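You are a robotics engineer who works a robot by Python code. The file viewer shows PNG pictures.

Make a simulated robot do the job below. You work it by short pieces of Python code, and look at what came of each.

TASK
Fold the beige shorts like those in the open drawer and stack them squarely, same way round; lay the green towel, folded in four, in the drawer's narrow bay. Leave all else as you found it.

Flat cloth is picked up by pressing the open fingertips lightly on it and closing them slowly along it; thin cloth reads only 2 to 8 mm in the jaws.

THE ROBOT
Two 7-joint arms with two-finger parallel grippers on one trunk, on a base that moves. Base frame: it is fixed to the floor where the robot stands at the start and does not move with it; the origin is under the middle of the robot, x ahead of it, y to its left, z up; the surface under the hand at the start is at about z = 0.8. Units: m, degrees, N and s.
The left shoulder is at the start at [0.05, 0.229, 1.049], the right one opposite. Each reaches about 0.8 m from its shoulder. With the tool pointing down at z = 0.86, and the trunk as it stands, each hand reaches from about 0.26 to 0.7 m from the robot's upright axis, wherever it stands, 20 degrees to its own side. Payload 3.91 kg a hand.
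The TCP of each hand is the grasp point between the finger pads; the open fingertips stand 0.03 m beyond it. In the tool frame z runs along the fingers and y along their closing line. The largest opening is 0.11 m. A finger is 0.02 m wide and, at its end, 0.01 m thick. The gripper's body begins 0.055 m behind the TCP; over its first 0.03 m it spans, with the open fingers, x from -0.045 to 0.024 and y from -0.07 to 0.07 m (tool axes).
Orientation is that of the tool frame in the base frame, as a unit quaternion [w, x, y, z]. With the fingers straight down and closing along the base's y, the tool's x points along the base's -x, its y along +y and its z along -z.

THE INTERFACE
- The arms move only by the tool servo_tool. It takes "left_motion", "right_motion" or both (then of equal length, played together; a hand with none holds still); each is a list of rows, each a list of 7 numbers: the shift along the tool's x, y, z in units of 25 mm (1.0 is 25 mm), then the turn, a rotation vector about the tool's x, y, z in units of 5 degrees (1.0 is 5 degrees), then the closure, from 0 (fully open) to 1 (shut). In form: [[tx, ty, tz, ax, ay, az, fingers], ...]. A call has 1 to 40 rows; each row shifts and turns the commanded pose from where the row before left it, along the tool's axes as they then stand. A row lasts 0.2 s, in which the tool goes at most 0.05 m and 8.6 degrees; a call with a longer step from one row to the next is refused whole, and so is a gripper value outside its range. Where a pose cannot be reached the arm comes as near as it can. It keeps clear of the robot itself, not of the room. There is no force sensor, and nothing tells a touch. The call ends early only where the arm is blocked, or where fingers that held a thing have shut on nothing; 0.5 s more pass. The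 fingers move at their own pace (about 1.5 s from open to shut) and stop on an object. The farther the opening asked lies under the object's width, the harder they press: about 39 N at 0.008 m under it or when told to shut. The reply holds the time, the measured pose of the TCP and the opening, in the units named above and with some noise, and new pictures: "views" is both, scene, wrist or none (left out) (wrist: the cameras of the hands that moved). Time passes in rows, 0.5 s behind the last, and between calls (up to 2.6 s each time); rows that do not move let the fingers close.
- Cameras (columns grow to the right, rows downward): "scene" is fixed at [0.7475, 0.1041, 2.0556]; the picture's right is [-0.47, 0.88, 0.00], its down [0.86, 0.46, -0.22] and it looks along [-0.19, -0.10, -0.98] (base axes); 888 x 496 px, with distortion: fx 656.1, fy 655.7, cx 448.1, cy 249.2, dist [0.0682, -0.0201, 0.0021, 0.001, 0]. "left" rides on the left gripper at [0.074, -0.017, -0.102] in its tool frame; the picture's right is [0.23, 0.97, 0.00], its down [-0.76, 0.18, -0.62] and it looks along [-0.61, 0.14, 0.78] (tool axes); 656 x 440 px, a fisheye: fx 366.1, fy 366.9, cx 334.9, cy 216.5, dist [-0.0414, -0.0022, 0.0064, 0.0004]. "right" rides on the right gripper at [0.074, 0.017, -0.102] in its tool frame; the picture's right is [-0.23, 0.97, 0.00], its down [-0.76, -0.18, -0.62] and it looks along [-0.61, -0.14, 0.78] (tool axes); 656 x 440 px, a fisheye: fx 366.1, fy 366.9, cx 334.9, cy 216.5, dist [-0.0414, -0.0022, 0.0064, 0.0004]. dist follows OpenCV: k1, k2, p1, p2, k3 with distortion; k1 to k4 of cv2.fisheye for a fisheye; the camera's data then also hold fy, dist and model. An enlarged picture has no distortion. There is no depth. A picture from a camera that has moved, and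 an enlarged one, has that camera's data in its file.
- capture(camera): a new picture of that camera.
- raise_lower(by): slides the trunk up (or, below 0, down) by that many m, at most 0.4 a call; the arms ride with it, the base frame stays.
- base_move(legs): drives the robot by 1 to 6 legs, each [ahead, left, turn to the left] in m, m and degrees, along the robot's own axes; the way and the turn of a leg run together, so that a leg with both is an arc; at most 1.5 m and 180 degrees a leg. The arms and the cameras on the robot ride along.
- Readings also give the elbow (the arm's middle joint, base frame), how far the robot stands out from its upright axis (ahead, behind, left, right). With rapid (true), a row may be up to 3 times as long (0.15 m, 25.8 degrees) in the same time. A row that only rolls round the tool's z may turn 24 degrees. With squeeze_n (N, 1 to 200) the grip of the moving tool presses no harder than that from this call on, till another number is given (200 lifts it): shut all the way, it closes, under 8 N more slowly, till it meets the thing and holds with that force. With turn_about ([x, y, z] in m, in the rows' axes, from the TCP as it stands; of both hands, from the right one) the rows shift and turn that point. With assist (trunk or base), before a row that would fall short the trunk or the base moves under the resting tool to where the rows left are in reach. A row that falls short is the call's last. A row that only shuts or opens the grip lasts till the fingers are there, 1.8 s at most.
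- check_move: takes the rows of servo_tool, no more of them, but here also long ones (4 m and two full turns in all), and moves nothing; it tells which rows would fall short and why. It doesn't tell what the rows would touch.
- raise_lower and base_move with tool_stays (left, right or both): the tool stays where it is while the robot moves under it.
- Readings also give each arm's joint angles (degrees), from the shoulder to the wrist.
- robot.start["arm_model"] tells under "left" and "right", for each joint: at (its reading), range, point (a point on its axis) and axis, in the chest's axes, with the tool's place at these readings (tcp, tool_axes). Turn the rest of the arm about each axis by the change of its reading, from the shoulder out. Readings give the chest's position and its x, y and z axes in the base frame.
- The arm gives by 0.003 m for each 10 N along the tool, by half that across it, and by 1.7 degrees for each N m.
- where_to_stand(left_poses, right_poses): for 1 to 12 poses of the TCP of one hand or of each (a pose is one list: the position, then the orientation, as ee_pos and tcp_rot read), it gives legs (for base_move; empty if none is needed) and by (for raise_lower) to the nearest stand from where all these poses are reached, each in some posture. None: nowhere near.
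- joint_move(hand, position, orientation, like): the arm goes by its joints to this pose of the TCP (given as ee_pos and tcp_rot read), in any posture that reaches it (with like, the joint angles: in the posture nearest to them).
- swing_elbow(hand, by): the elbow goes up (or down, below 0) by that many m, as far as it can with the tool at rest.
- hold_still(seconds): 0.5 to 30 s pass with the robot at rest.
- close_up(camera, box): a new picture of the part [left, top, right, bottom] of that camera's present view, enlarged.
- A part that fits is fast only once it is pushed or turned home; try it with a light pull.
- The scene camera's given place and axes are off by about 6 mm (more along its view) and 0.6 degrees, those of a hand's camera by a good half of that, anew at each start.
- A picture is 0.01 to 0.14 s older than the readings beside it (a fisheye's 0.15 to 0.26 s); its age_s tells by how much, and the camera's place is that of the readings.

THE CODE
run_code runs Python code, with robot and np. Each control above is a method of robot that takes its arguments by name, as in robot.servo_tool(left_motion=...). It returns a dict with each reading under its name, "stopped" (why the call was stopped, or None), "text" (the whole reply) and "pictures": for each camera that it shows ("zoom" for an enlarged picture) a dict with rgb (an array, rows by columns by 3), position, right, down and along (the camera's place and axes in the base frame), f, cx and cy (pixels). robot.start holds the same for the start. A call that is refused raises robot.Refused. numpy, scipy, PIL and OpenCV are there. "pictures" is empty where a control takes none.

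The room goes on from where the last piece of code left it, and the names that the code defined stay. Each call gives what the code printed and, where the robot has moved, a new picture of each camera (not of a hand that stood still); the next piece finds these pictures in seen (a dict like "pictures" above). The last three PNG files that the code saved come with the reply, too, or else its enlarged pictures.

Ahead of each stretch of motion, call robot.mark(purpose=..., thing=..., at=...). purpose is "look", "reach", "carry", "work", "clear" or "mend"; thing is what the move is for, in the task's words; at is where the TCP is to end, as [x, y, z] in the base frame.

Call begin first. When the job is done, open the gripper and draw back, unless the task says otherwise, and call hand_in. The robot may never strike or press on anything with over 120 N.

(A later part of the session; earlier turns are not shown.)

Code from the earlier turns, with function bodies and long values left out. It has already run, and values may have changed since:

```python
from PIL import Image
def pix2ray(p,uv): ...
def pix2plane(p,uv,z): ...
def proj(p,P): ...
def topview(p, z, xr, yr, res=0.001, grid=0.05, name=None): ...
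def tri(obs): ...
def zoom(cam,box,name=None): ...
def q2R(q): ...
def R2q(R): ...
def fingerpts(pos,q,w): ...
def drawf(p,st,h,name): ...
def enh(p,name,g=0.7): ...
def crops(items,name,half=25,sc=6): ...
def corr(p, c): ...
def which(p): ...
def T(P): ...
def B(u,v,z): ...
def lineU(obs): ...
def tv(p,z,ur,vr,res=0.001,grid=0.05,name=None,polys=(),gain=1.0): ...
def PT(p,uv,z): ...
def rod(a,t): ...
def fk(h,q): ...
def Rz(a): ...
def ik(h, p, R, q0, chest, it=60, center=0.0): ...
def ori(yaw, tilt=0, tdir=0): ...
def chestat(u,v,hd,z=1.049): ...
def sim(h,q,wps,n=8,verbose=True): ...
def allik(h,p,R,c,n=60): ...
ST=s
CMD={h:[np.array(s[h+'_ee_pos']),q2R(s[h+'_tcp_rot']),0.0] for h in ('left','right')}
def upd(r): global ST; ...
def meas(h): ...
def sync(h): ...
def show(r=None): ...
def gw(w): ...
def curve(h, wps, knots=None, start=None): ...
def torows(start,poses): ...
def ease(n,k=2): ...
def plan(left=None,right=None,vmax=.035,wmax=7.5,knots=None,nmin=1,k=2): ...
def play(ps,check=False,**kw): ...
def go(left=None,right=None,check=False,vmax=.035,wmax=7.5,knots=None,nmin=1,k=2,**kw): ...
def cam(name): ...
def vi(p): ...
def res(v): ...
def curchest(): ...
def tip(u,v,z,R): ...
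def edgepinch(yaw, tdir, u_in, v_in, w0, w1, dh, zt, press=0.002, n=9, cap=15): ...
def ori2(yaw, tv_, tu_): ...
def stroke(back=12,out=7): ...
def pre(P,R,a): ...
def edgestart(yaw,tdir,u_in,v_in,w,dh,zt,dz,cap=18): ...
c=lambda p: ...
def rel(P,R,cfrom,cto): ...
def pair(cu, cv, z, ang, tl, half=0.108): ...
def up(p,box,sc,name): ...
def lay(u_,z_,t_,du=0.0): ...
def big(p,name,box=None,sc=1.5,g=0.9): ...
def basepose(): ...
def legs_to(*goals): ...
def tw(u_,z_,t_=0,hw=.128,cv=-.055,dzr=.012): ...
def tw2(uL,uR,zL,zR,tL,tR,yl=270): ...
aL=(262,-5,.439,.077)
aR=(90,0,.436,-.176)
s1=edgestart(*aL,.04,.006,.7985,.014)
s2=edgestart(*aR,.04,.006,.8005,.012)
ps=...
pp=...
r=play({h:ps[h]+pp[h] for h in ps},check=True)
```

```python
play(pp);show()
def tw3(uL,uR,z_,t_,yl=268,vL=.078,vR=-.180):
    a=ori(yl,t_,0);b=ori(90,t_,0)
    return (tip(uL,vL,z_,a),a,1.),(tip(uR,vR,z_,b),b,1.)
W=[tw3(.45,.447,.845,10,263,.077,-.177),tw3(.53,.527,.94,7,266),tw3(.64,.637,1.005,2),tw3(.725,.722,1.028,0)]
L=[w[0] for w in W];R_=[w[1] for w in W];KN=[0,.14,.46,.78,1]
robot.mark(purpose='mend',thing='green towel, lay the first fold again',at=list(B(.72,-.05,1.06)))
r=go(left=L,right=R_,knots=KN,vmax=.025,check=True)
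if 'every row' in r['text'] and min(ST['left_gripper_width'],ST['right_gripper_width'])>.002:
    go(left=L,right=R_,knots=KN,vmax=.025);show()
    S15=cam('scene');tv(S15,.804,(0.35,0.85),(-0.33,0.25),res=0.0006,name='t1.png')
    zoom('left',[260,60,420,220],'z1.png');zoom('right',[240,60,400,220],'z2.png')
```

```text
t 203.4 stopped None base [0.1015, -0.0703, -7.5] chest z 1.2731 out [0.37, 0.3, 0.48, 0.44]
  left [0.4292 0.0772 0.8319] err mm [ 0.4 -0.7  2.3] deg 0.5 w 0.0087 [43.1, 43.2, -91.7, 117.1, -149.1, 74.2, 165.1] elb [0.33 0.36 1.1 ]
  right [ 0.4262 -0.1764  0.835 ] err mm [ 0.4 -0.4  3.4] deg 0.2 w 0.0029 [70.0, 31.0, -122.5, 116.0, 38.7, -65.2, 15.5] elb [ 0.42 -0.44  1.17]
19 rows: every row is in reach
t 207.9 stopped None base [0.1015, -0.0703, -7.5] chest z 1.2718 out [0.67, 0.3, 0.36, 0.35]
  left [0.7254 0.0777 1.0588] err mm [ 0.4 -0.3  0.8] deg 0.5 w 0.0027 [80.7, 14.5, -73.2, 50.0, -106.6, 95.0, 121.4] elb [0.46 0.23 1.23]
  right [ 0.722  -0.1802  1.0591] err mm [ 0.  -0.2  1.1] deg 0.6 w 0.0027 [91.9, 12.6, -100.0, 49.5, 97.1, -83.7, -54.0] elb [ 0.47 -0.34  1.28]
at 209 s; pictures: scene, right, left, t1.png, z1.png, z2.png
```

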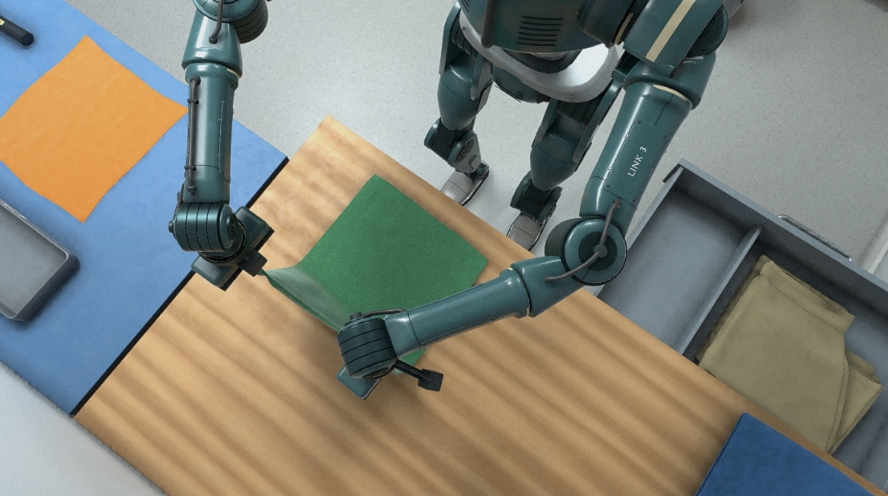

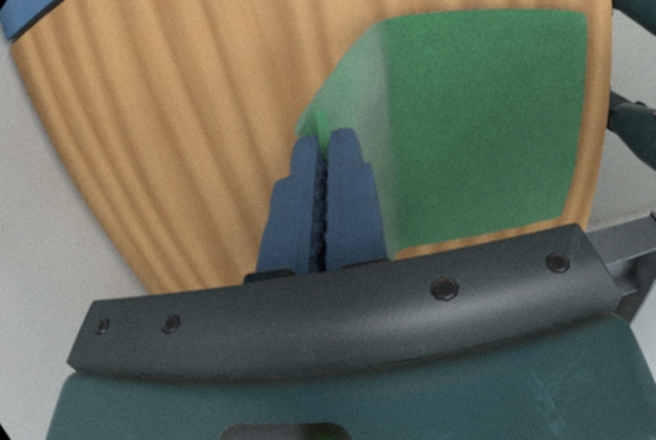

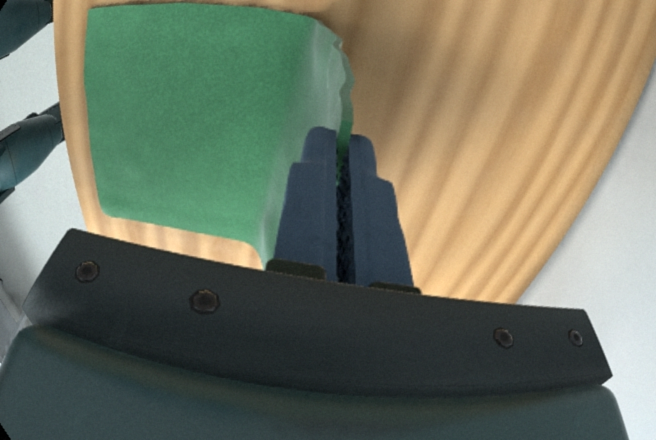

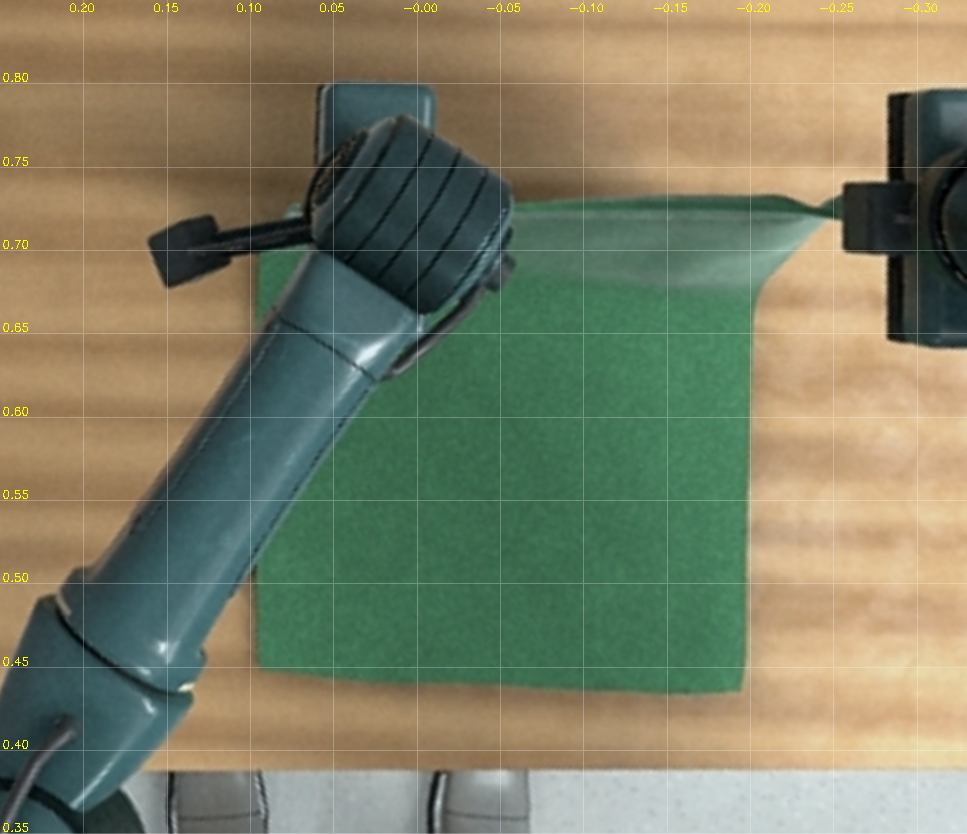

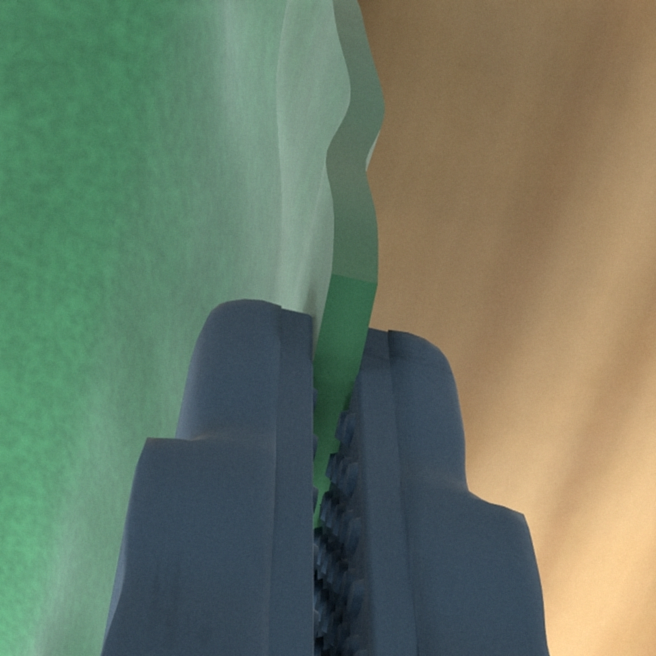

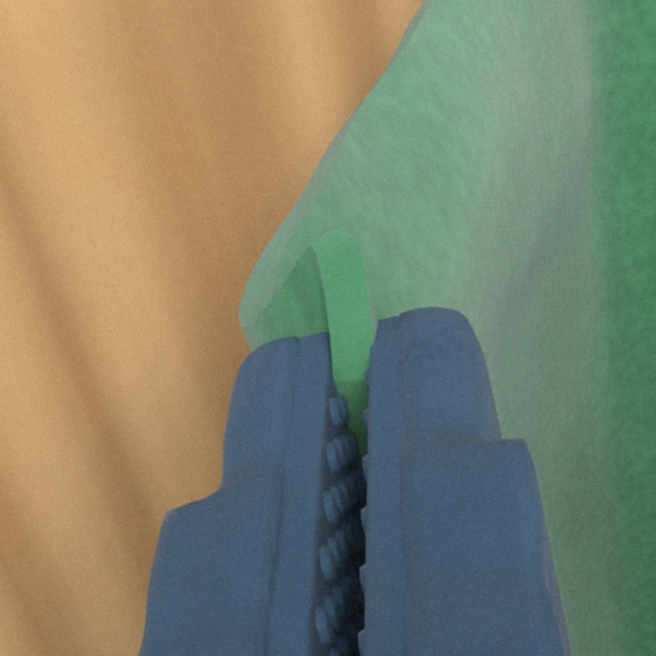

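```python
robot.mark(purpose='work',thing='green towel, first fold',at=list(B(.45,-.05,.85)))
W=[tw3(.665,.657,1.0,4,268,.079,-.181),tw3(.58,.568,.94,12,266,.08,-.182),tw3(.505,.491,.868,19,263,.08,-.183),tw3(.460,.445,.822,22,261,.08,-.183)]
L=[w[0] for w in W];R_=[w[1] for w in W];KN=[0,.2,.5,.8,1]
r=go(left=L,right=R_,knots=KN,vmax=.022,check=True)
if 'every row' in r['text']:
    go(left=L,right=R_,knots=KN,vmax=.022);show()
    S15=cam('scene');tv(S15,.808,(0.35,0.85),(-0.33,0.25),res=0.0006,name='t1.png')
    zoom('left',[200,0,440,240],'z2.png');zoom('right',[220,0,460,240],'z1.png')
```

```text
20 rows: every row is in reach
t 212.9 stopped None base [0.1015, -0.0703, -7.5] chest z 1.2736 out [0.37, 0.3, 0.49, 0.45]
  left [0.4486 0.0786 0.8507] err mm [-0.1 -1.4  0.9] deg 0.5 w 0.0027 [44.5, 43.8, -93.7, 120.2, -159.5, 75.9, 169.0] elb [0.33 0.37 1.1 ]
  right [ 0.4341 -0.1826  0.8515] err mm [0.4 0.4 1.7] deg 0.5 w 0.0027 [69.8, 32.8, -123.9, 120.9, 25.9, -70.6, 22.0] elb [ 0.41 -0.45  1.17]
at 213 s; pictures: scene, right, left, t1.png, z2.png, z1.png
```

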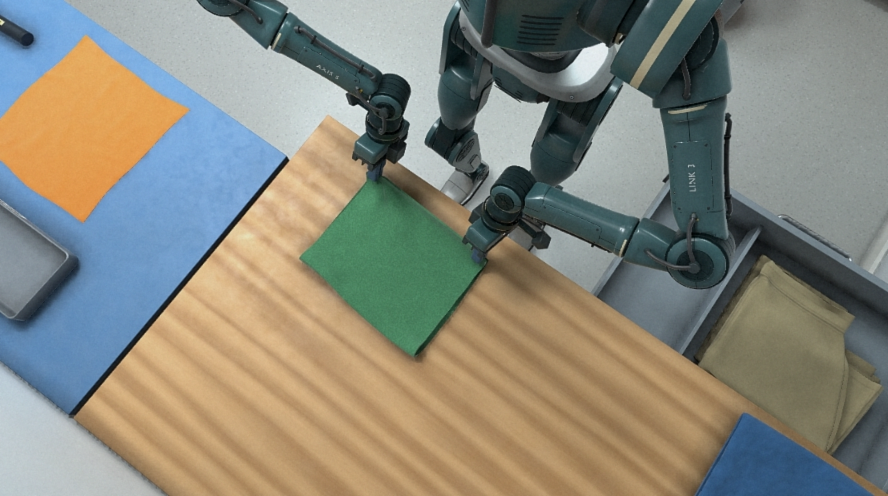

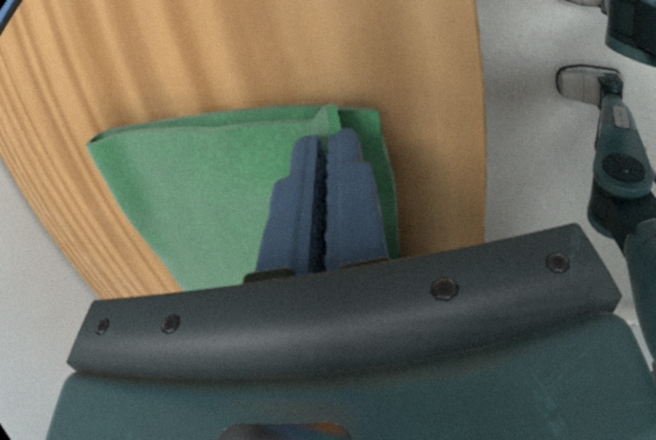

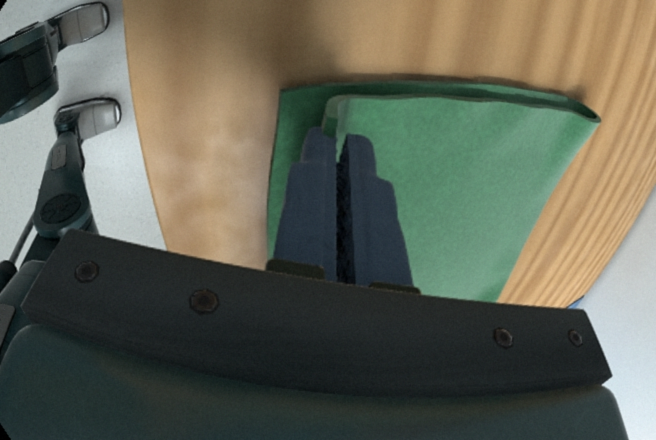

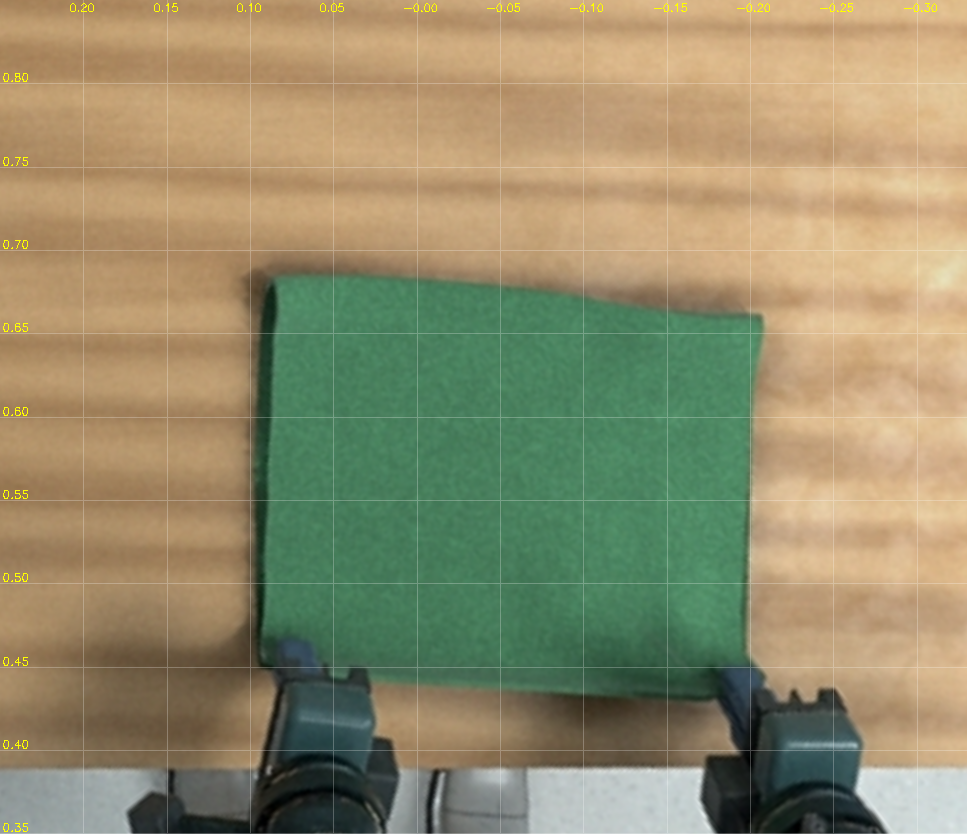

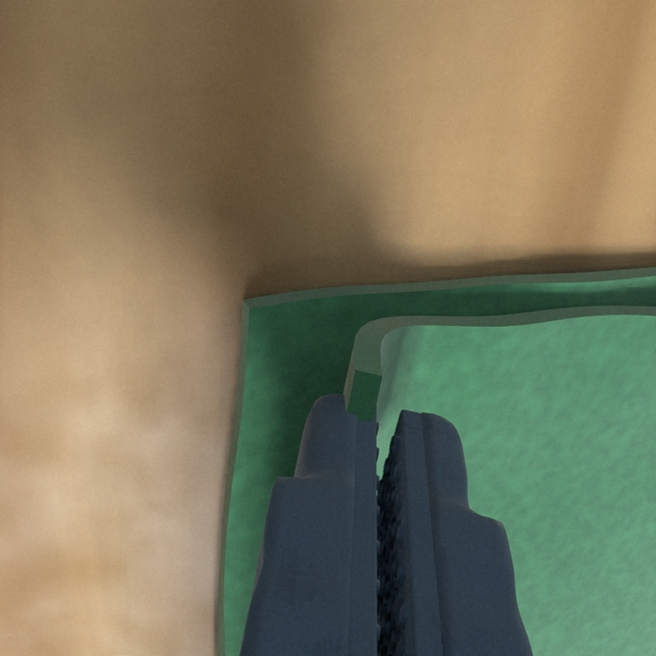

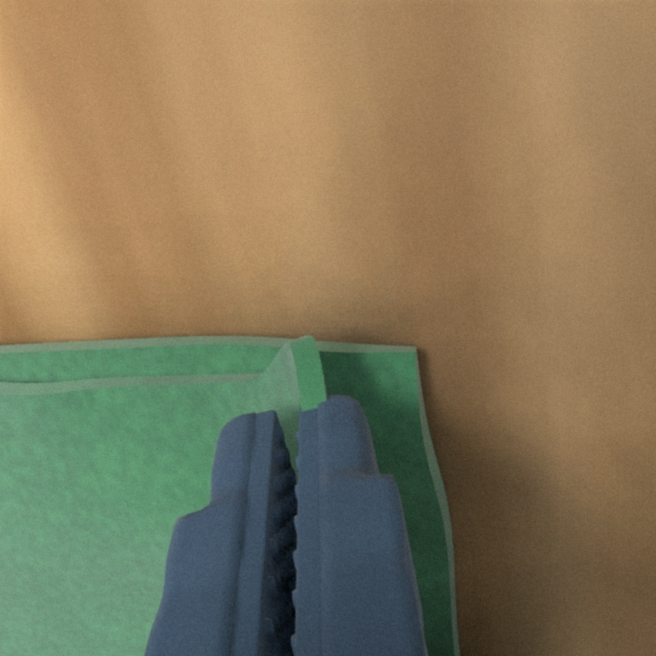

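```python
robot.mark(purpose='clear',thing='green towel',at=list(B(.44,-.05,.90)))
a=tw3(.453,.439,.821,20,259,.08,-.183);b=tw3(.450,.438,.865,12,250,.08,-.183)
go(left=[(a[0][0],a[0][1],gw(.04))],right=[(a[1][0],a[1][1],gw(.04))],nmin=4,k=0)
go(left=[(b[0][0],b[0][1],gw(.042))],right=[(b[1][0],ori(82,12,0),gw(.042))],vmax=.015);show()
S16=cam('scene');ZT8=c(zoom('scene',[290,165,500,365]));tv(ZT8,.808,(0.35,0.75),(-0.28,0.2),res=0.0005,name='t1.png',gain=1.2);
```

```text
t 215.7 stopped None base [0.1015, -0.0703, -7.5] chest z 1.2725 out [0.38, 0.3, 0.49, 0.47]
  left [0.4448 0.0802 0.8944] err mm [1.1 0.2 0.1] deg 0.3 w 0.0405 [53.5, 44.9, -92.1, 124.1, -139.7, 80.6, 154.2] elb [0.35 0.37 1.13]
  right [ 0.4325 -0.1839  0.8953] err mm [ 0.7 -0.9  1. ] deg 0.3 w 0.0428 [76.3, 35.8, -118.1, 124.6, 45.9, -70.4, 19.8] elb [ 0.41 -0.46  1.2 ]
at 216 s; pictures: scene, right, left, t1.png
```

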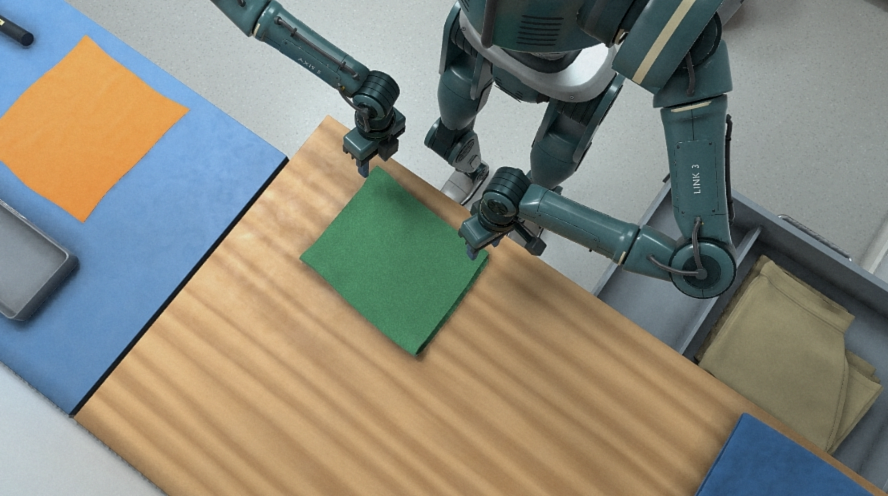

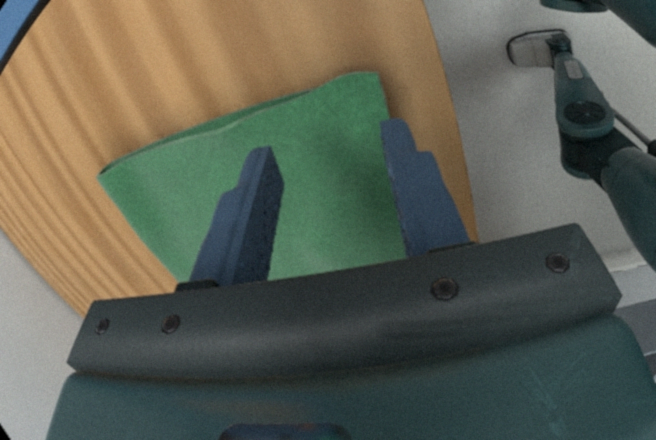

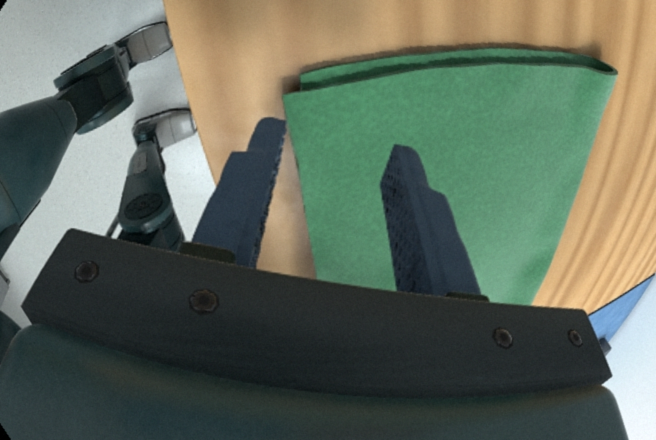

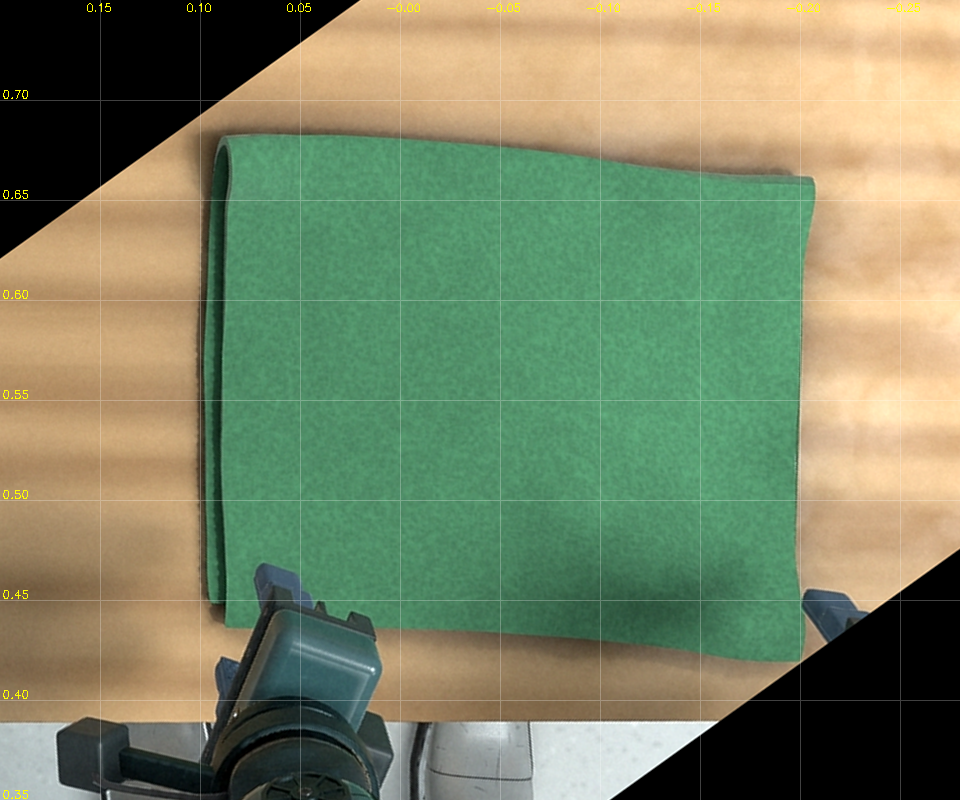

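```python
robot.mark(purpose='reach',thing='green towel, side edge',at=list(B(.645,.08,.835)))
upd(robot.raise_lower(by=-0.21,tool_stays='both'));sync('left');sync('right');show()
aL=(180,270,.643,.049);aR=(0,270,.474,.050)
sL=edgestart(*aL,.054,.009,.7985,.045);sR=edgestart(*aR,.054,.009,.8005,.045)
L=[(B(.58,.10,.905),ori(205,8,270),gw(.054)),sL];R_=[(B(.45,-.08,.91),ori(35,4,270),gw(.054)),sR]
ps=plan(left=L,right=R_,knots=[0,.55,1])
r=play(ps,check=True)
if 'every row' in r['text']:
    play(ps);show()
    tv(cam('left'),0.806,(0.5,0.75),(-0.05,0.2),res=0.0005,grid=.02,name='t1.png');tv(cam('right'),0.806,(0.38,0.63),(-0.05,0.2),res=0.0005,grid=.02,name='t2.png')
```

```text
t 219.2 stopped None base [0.1015, -0.0703, -7.5] chest z 1.0657 out [0.38, 0.3, 0.5, 0.48]
  left [0.445  0.0803 0.8954] err mm [0. 0. 0.] deg 0.0 w 0.0405 [75.9, 45.1, -71.9, 137.7, -103.6, 102.6, 158.2] elb [0.39 0.37 1.01]
  right [ 0.4325 -0.1843  0.8956] err mm [0. 0. 0.] deg 0.0 w 0.0428 [102.5, 41.6, -98.4, 138.2, 84.0, -84.5, 14.7] elb [ 0.4  -0.48  1.12]
14 rows: every row is in reach
t 222.4 stopped None base [0.1015, -0.0703, -7.5] chest z 1.0636 out [0.63, 0.3, 0.44, 0.3]
  left [0.6422 0.08   0.877 ] err mm [-0.8 -0.2 -1.4] deg 0.4 w 0.0544 [78.7, 31.8, -72.3, 82.7, -96.0, 94.5, 49.2] elb [0.43 0.31 1.02]
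  right [0.4738 0.0815 0.8794] err mm [-0.2  0.4 -1. ] deg 0.4 w 0.0542 [99.4, -15.8, -98.9, 75.0, 102.1, -89.6, 89.1] elb [ 0.45 -0.19  1.11]
at 222 s; pictures: scene, right, left, t1.png, t2.png
```

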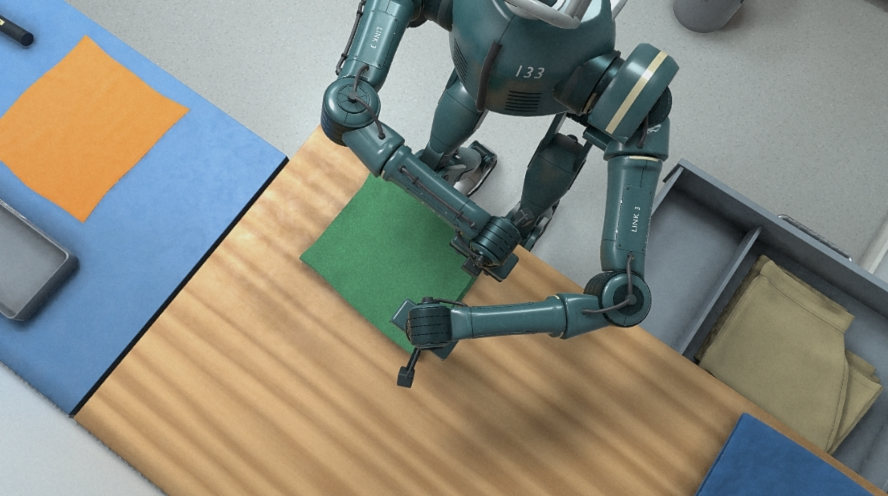

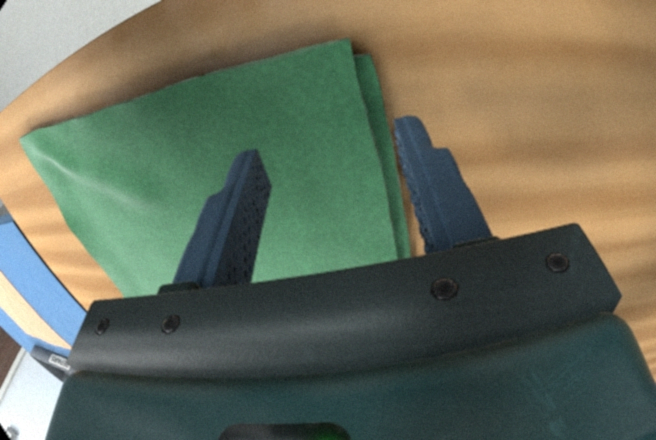

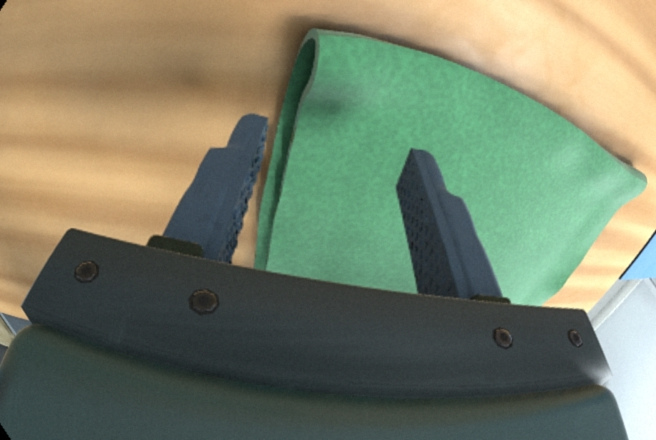

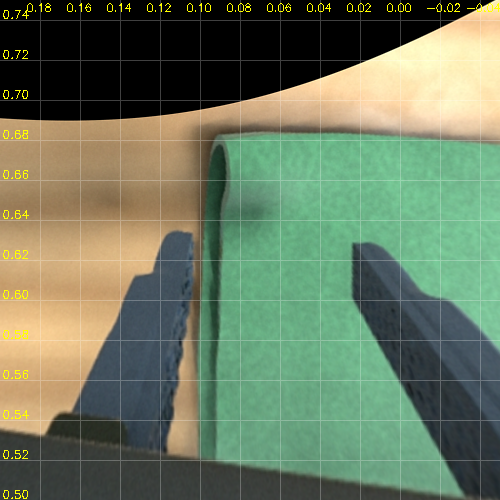

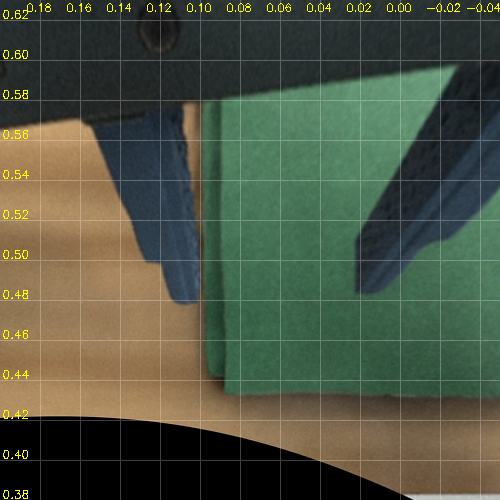

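```python
aL=(180,270,.645,.052);aR=(0,270,.470,.052)
ps=plan(left=[edgestart(*aL,.054,.009,.7985,-.0015)],right=[edgestart(*aR,.054,.009,.8005,-.0015)],nmin=6)
pp={'left':edgepinch(*aL,.054,.014,.008,.7985,press=.0012,n=9,cap=14),'right':edgepinch(*aR,.054,.014,.008,.8005,press=.0012,n=9,cap=14)}
r=play({h:ps[h]+pp[h] for h in ps},check=True)
if 'every row' in r['text']:
    play(ps);show()
    robot.mark(purpose='work',thing='green towel, second fold',at=list(B(.64,.04,.89)))
    play(pp);show()
    RL=ori(180,8,270);RR=ori(0,8,270)
    go(left=[(tip(.644,.052,.85,RL),RL,1.)],right=[(tip(.469,.052,.85,RR),RR,1.)],vmax=.015);show()
    zoom('left',[200,0,460,260],'z1.png');zoom('right',[200,0,460,260],'z2.png')
```

```text
16 rows: every row is in reach
t 223.9 stopped None base [0.1015, -0.0703, -7.5] chest z 1.0636 out [0.64, 0.3, 0.44, 0.3]
  left [0.6446 0.0836 0.8332] err mm [-0.4  0.4  1.3] deg 0.6 w 0.0544 [74.7, 31.9, -74.0, 81.4, -98.9, 90.0, 47.6] elb [0.43 0.31 1.  ]
  right [0.4699 0.0831 0.835 ] err mm [-0.1 -0.1  1.1] deg 0.3 w 0.0541 [94.6, -16.5, -102.4, 75.1, 98.4, -85.8, 90.1] elb [ 0.45 -0.19  1.08]
t 226.8 stopped None base [0.1015, -0.0703, -7.5] chest z 1.063 out [0.64, 0.3, 0.45, 0.3]
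  left [0.6449 0.0667 0.8319] err mm [-0.1  0.4  1.4] deg 0.1 w 0.0071 [72.6, 32.0, -71.6, 81.4, -96.3, 86.3, 46.6] elb [0.42 0.32 0.99]
  right [0.4696 0.0665 0.834 ] err mm [-0.4  0.2  1.5] deg 0.3 w 0.0077 [96.0, -17.6, -104.7, 74.3, 100.5, -89.8, 89.8] elb [ 0.45 -0.18  1.09]
t 228.3 stopped None base [0.1015, -0.0703, -7.5] chest z 1.063 out [0.63, 0.3, 0.43, 0.3]
  left [0.6436 0.0564 0.8784] err mm [-0.4  0.2 -1.3] deg 0.5 w 0.007 [79.3, 28.3, -72.6, 80.9, -96.2, 94.7, 51.0] elb [0.44 0.3  1.02]
  right [0.4692 0.0561 0.8794] err mm [ 0.2 -0.  -0.3] deg 0.2 w 0.0071 [99.9, -10.8, -98.8, 82.7, 101.4, -89.0, 91.8] elb [ 0.46 -0.21  1.11]
at 228 s; pictures: scene, right, left, z1.png, z2.png
```

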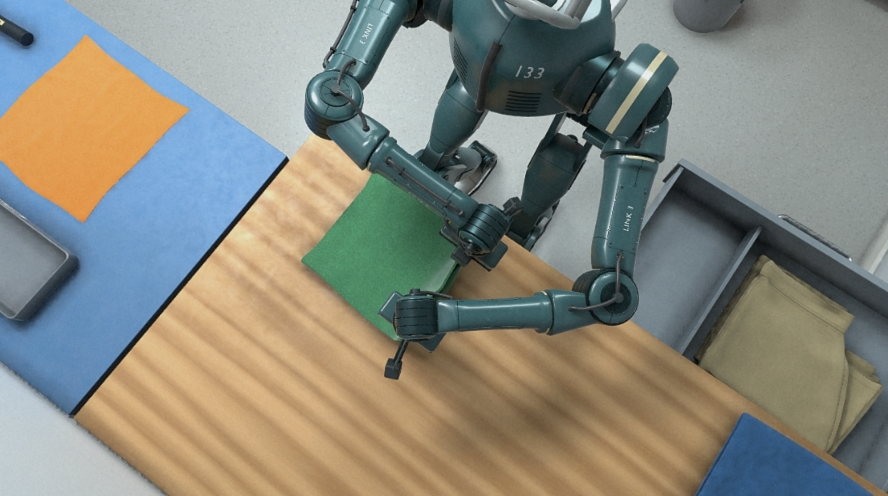

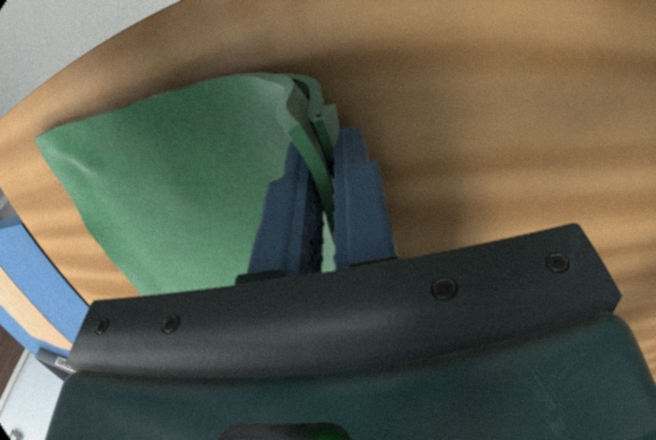

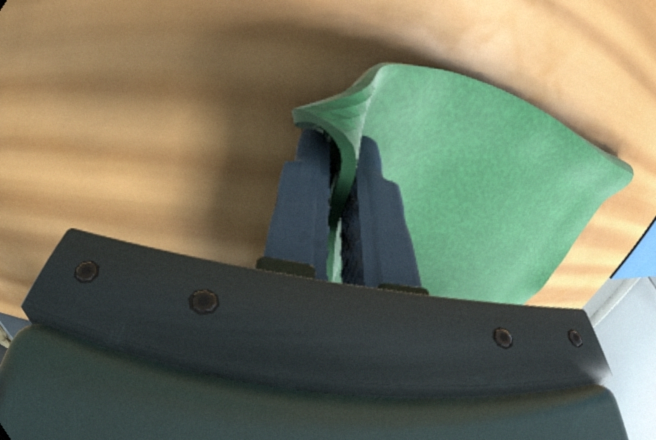

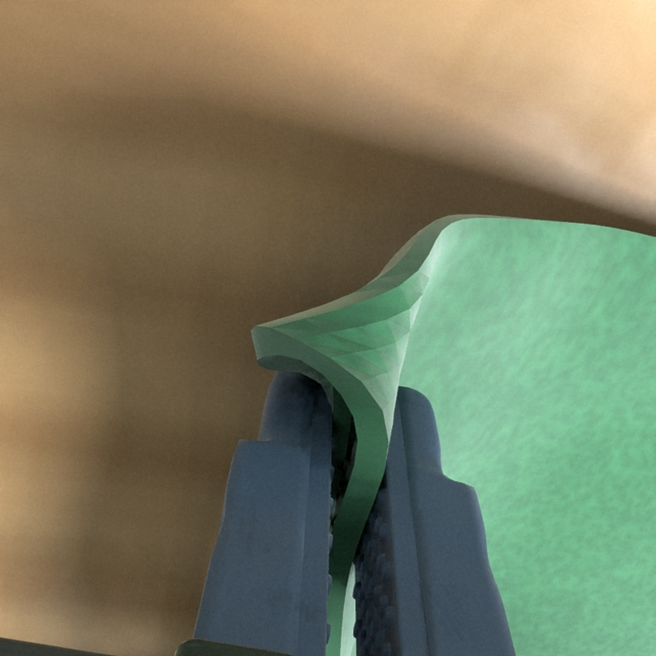

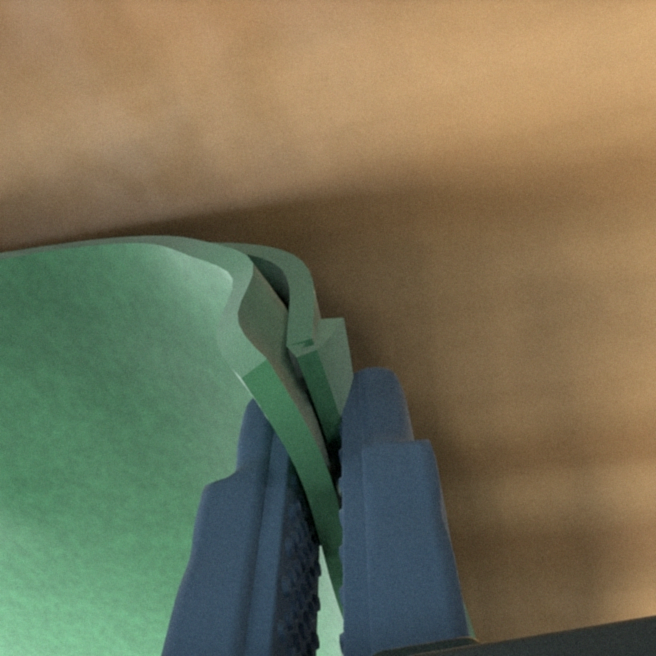

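```python
show()
ps=cam('scene')
tv(ps,0.805,(0.30,0.80),(-0.36,0.25),name='tv_now.png')
```

```text
t 228.3 stopped None base [0.1015, -0.0703, -7.5] chest z 1.063 out [0.63, 0.3, 0.43, 0.3]
  left [0.6436 0.0564 0.8784] err mm [-0.4  0.2 -1.3] deg 0.5 w 0.007 [79.3, 28.3, -72.6, 80.9, -96.2, 94.7, 51.0] elb [0.44 0.3  1.02]
  right [0.4692 0.0561 0.8794] err mm [ 0.2 -0.  -0.3] deg 0.2 w 0.0071 [99.9, -10.8, -98.8, 82.7, 101.4, -89.0, 91.8] elb [ 0.46 -0.21  1.11]
at 228 s; pictures: tv_now.png
```

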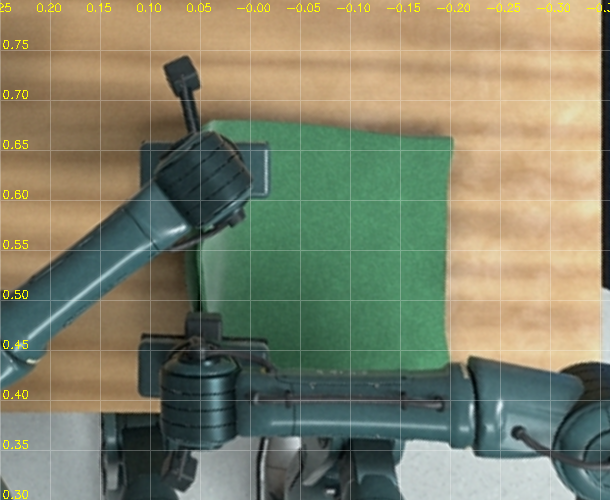

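```python
pl=cam('left');pr=cam('right');ps=cam('scene')
Image.fromarray(pl['rgb']).save('l.png');Image.fromarray(pr['rgb']).save('r.png');Image.fromarray(ps['rgb']).save('s.png')
print(basepose())
```

```text
[ 0.1096 -0.0568 -0.2025]
at 228 s; pictures: l.png, r.png, s.png
```

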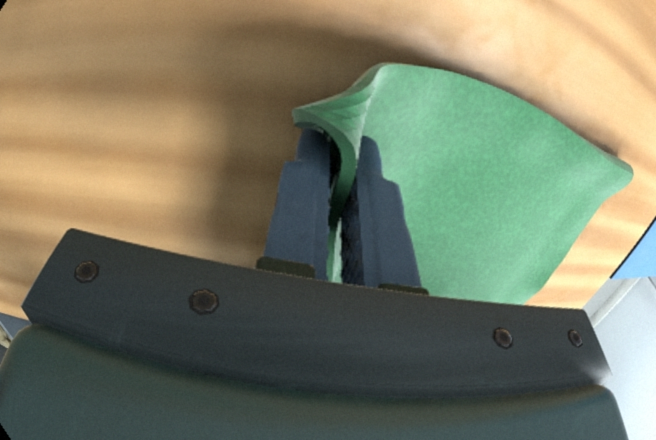

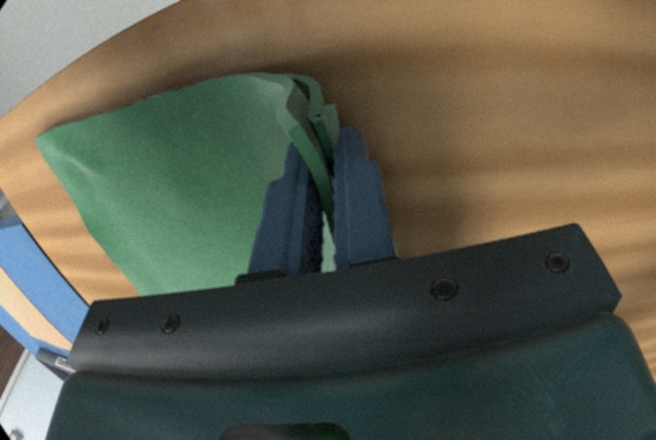

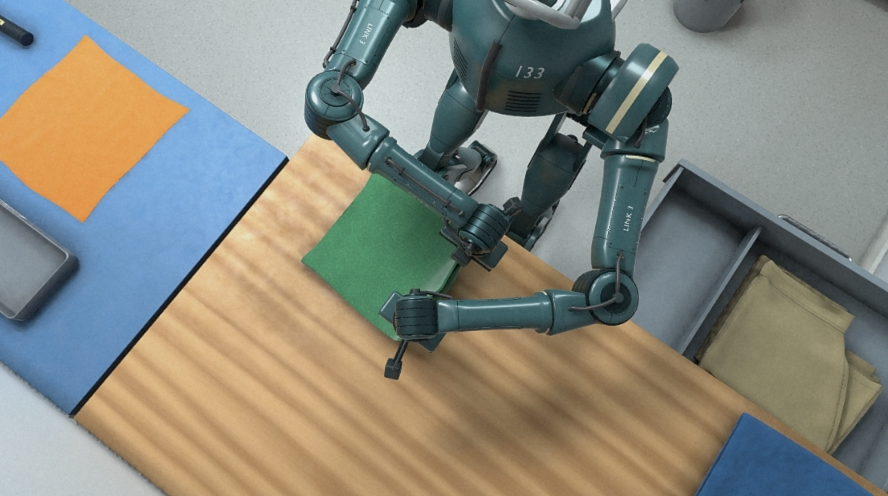

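```python
def foldway(h,pts,du=0,dv=0):
    out=[]
    for (v,z,ln,f) in pts:
        u={'left':0.644,'right':0.469}[h]-0.017*f
        R=ori({'left':180,'right':0}[h],ln,90)
        out.append((tip(u+du,v+dv,z,R),R,1.0))
    return out
A=[(0.035,0.872,0,0.05),(0.015,0.886,6,0.15)]
for du,dv in [(0,0.12),(-0.02,0.12),(0,0.14),(-0.02,0.14)]:
    print('----',du,dv)
    Bp=[(-0.135,0.862,20,0.9),(-0.163,0.828,30,1)]
    r=go(left=foldway('left',A)+foldway('left',Bp,du,dv),right=foldway('right',A)+foldway('right',Bp,du,dv),check=True)
```

```text
---- 0 0.12
8 rows: every row is in reach
---- -0.02 0.12
8 rows: every row is in reach
---- 0 0.14
8 rows: every row is in reach
---- -0.02 0.14
8 rows: every row is in reach
at 228 s; pictures: scene
```

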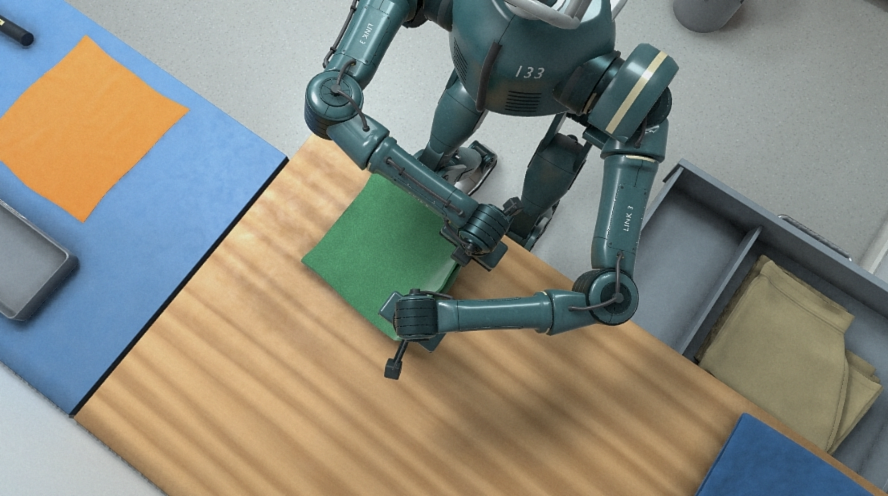

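```python
robot.mark(purpose='work',thing='green towel, second fold',at=[float(x) for x in B(0.452,-0.175,0.855)])
A=[(0.036,0.869,0,0.05),(0.014,0.881,8,0.2)]
r=go(left=foldway('left',A),right=foldway('right',A),vmax=0.02)
r=upd(robot.base_move(legs=[[0.0,-0.12,0.0]]))
sync('left');sync('right');show()
for h in ('left','right'):
    print(h,T(CMD[h][0]+0.03*CMD[h][1][:,2]))
ps=cam('scene')
tv(ps,0.805,(0.30,0.80),(-0.36,0.25),name='tv_now.png')
```

```text
t 231.7 stopped None base [0.0828, -0.1882, -7.4] chest z 1.0639 out [0.63, 0.3, 0.35, 0.3]
  left [ 0.64   -0.1095  0.9092] err mm [0. 0. 0.] deg 0.0 w 0.0068 [90.5, 14.9, -84.5, 73.2, -95.5, 102.5, 57.7] elb [0.47 0.11 1.07]
  right [ 0.4645 -0.1098  0.91  ] err mm [0. 0. 0.] deg 0.0 w 0.007 [101.0, 8.3, -94.5, 103.0, 99.6, -76.9, 94.1] elb [ 0.47 -0.44  1.12]
left [ 0.64   -0.1053  0.8795]
right [ 0.4645 -0.1056  0.8803]
at 232 s; pictures: scene, right, left, tv_now.png
```

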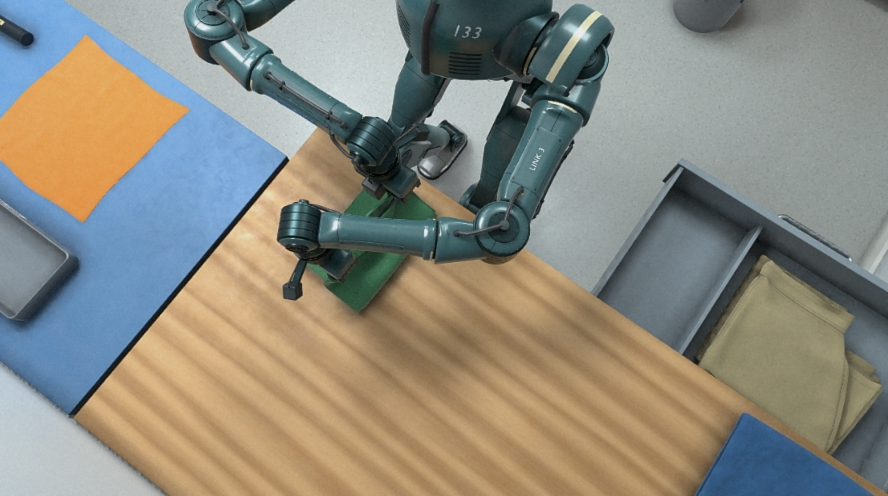

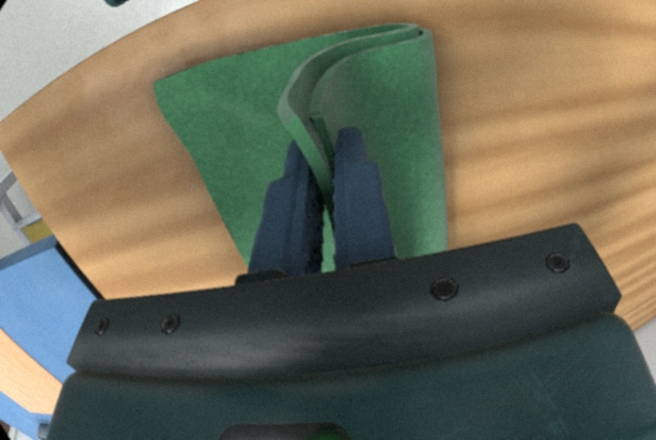

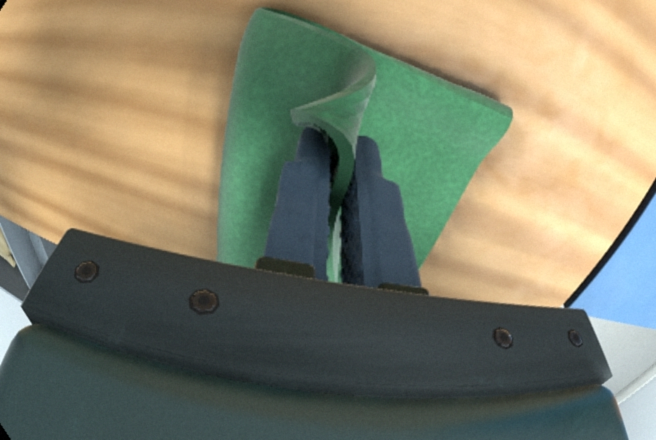

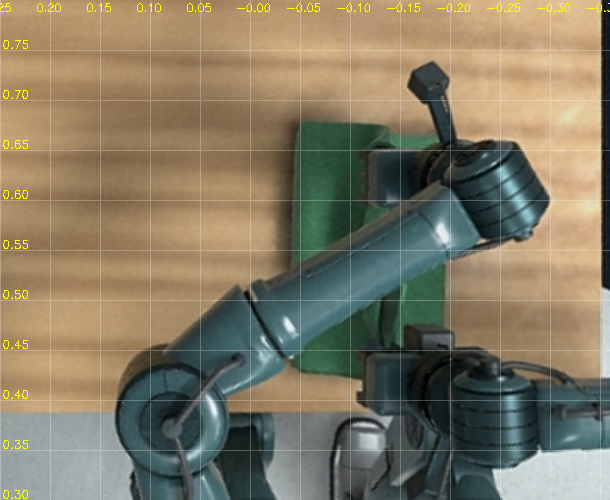

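```python
pl=cam('left');pr=cam('right');ps=cam('scene')
print('left cam: far right corner',PT(pl,[(511,112)],0.806),'nose far',PT(pl,[(258,10),(222,190)],0.812))
print('right cam: near right corner',PT(pr,[(155,84)],0.806),'nose near',PT(pr,[(430,29),(445,210)],0.812))
z1=zoom('right',(240,0,460,200),'zr.png');z2=zoom('left',(240,0,460,200),'zl.png')
```

```text
left cam: far right corner [[ 0.6625 -0.1992  0.806 ]] nose far [[ 0.6798 -0.0413  0.812 ]
 [ 0.5505 -0.0316  0.812 ]]
right cam: near right corner [[ 0.4196 -0.1945  0.806 ]] nose near [[ 0.4345 -0.032   0.812 ]
 [ 0.5683 -0.036   0.812 ]]
at 232 s; pictures: zr.png, zl.png
```

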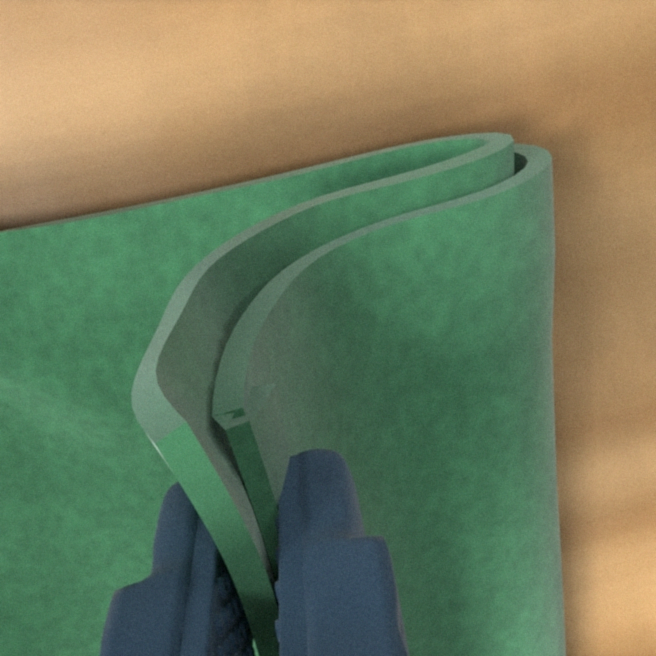

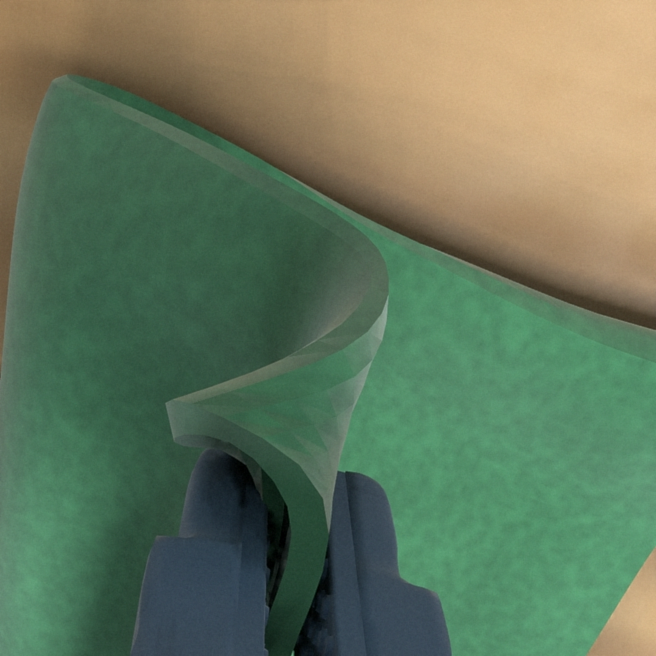

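```python
for ln in (32,38,44):
    Bp=[(-0.137,0.862,ln*0.62,0.75),(-0.162,0.831,ln,1.05),(-0.205,0.85,ln,1.05)]
    r=go(left=foldway('left',Bp),right=foldway('right',Bp),check=True,vmax=0.02)
```

```text
9 rows: every row is in reach
11 rows: left hand would fall short: row 10, 11 (row 10: joint 2, 6 at its end (1 is at the shoulder); short by 0.006 m and 0.0 degrees; no clear posture reaches the last pose from here; it does with the base 0.0 m ahead and -0.1 to the left; it does with the tool turned by [-30.0, 4.0, 0.0] degrees about the base axes; with assist the robot looks for a place from which the rows are in reach)
12 rows: left hand would fall short: row 10, 11, 12 (row 10: joint 2, 6 at its end (1 is at the shoulder); short by 0.008 m and 0.0 degrees; no clear posture reaches the last pose from here; it does with the base 0.0 m ahead and -0.1 to the left; with assist the robot looks for a place from which the rows are in reach)
at 232 s; pictures: scene
```

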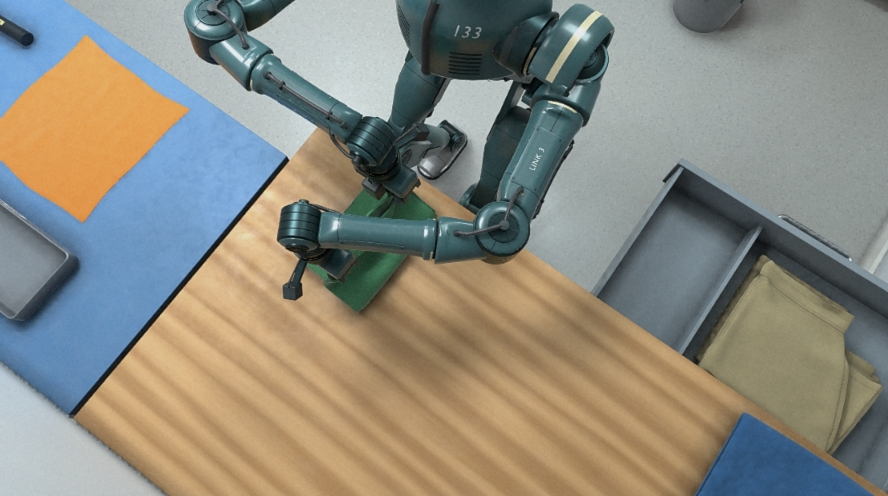

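```python
ln=35
Bp=[(-0.137,0.862,ln*0.62,0.75),(-0.161,0.831,ln,1.05)]
r=go(left=foldway('left',Bp),right=foldway('right',Bp),vmax=0.016)
show()
pl=cam('left');pr=cam('right');ps=cam('scene')
tv(ps,0.812,(0.30,0.80),(-0.36,0.25),name='tv_now.png')
z1=zoom('right',(200,0,460,230),'zr.png');z2=zoom('left',(200,0,460,230),'zl.png')
```

```text
t 233.9 stopped None base [0.0828, -0.1885, -7.4] chest z 1.0635 out [0.62, 0.3, 0.3, 0.46]
  left [ 0.6262 -0.1788  0.8554] err mm [ 0.  -0.6 -0.2] deg 0.2 w 0.0068 [92.5, -13.9, -108.8, 46.9, -92.7, 107.8, 58.1] elb [ 0.46 -0.05  1.07]
  right [ 0.4513 -0.1789  0.8551] err mm [ 0.1 -0.7 -0.5] deg 0.3 w 0.007 [85.0, 37.8, -95.7, 124.4, 84.3, -49.9, 86.0] elb [ 0.42 -0.59  1.04]
at 234 s; pictures: scene, right, left, tv_now.png, zr.png, zl.png
```

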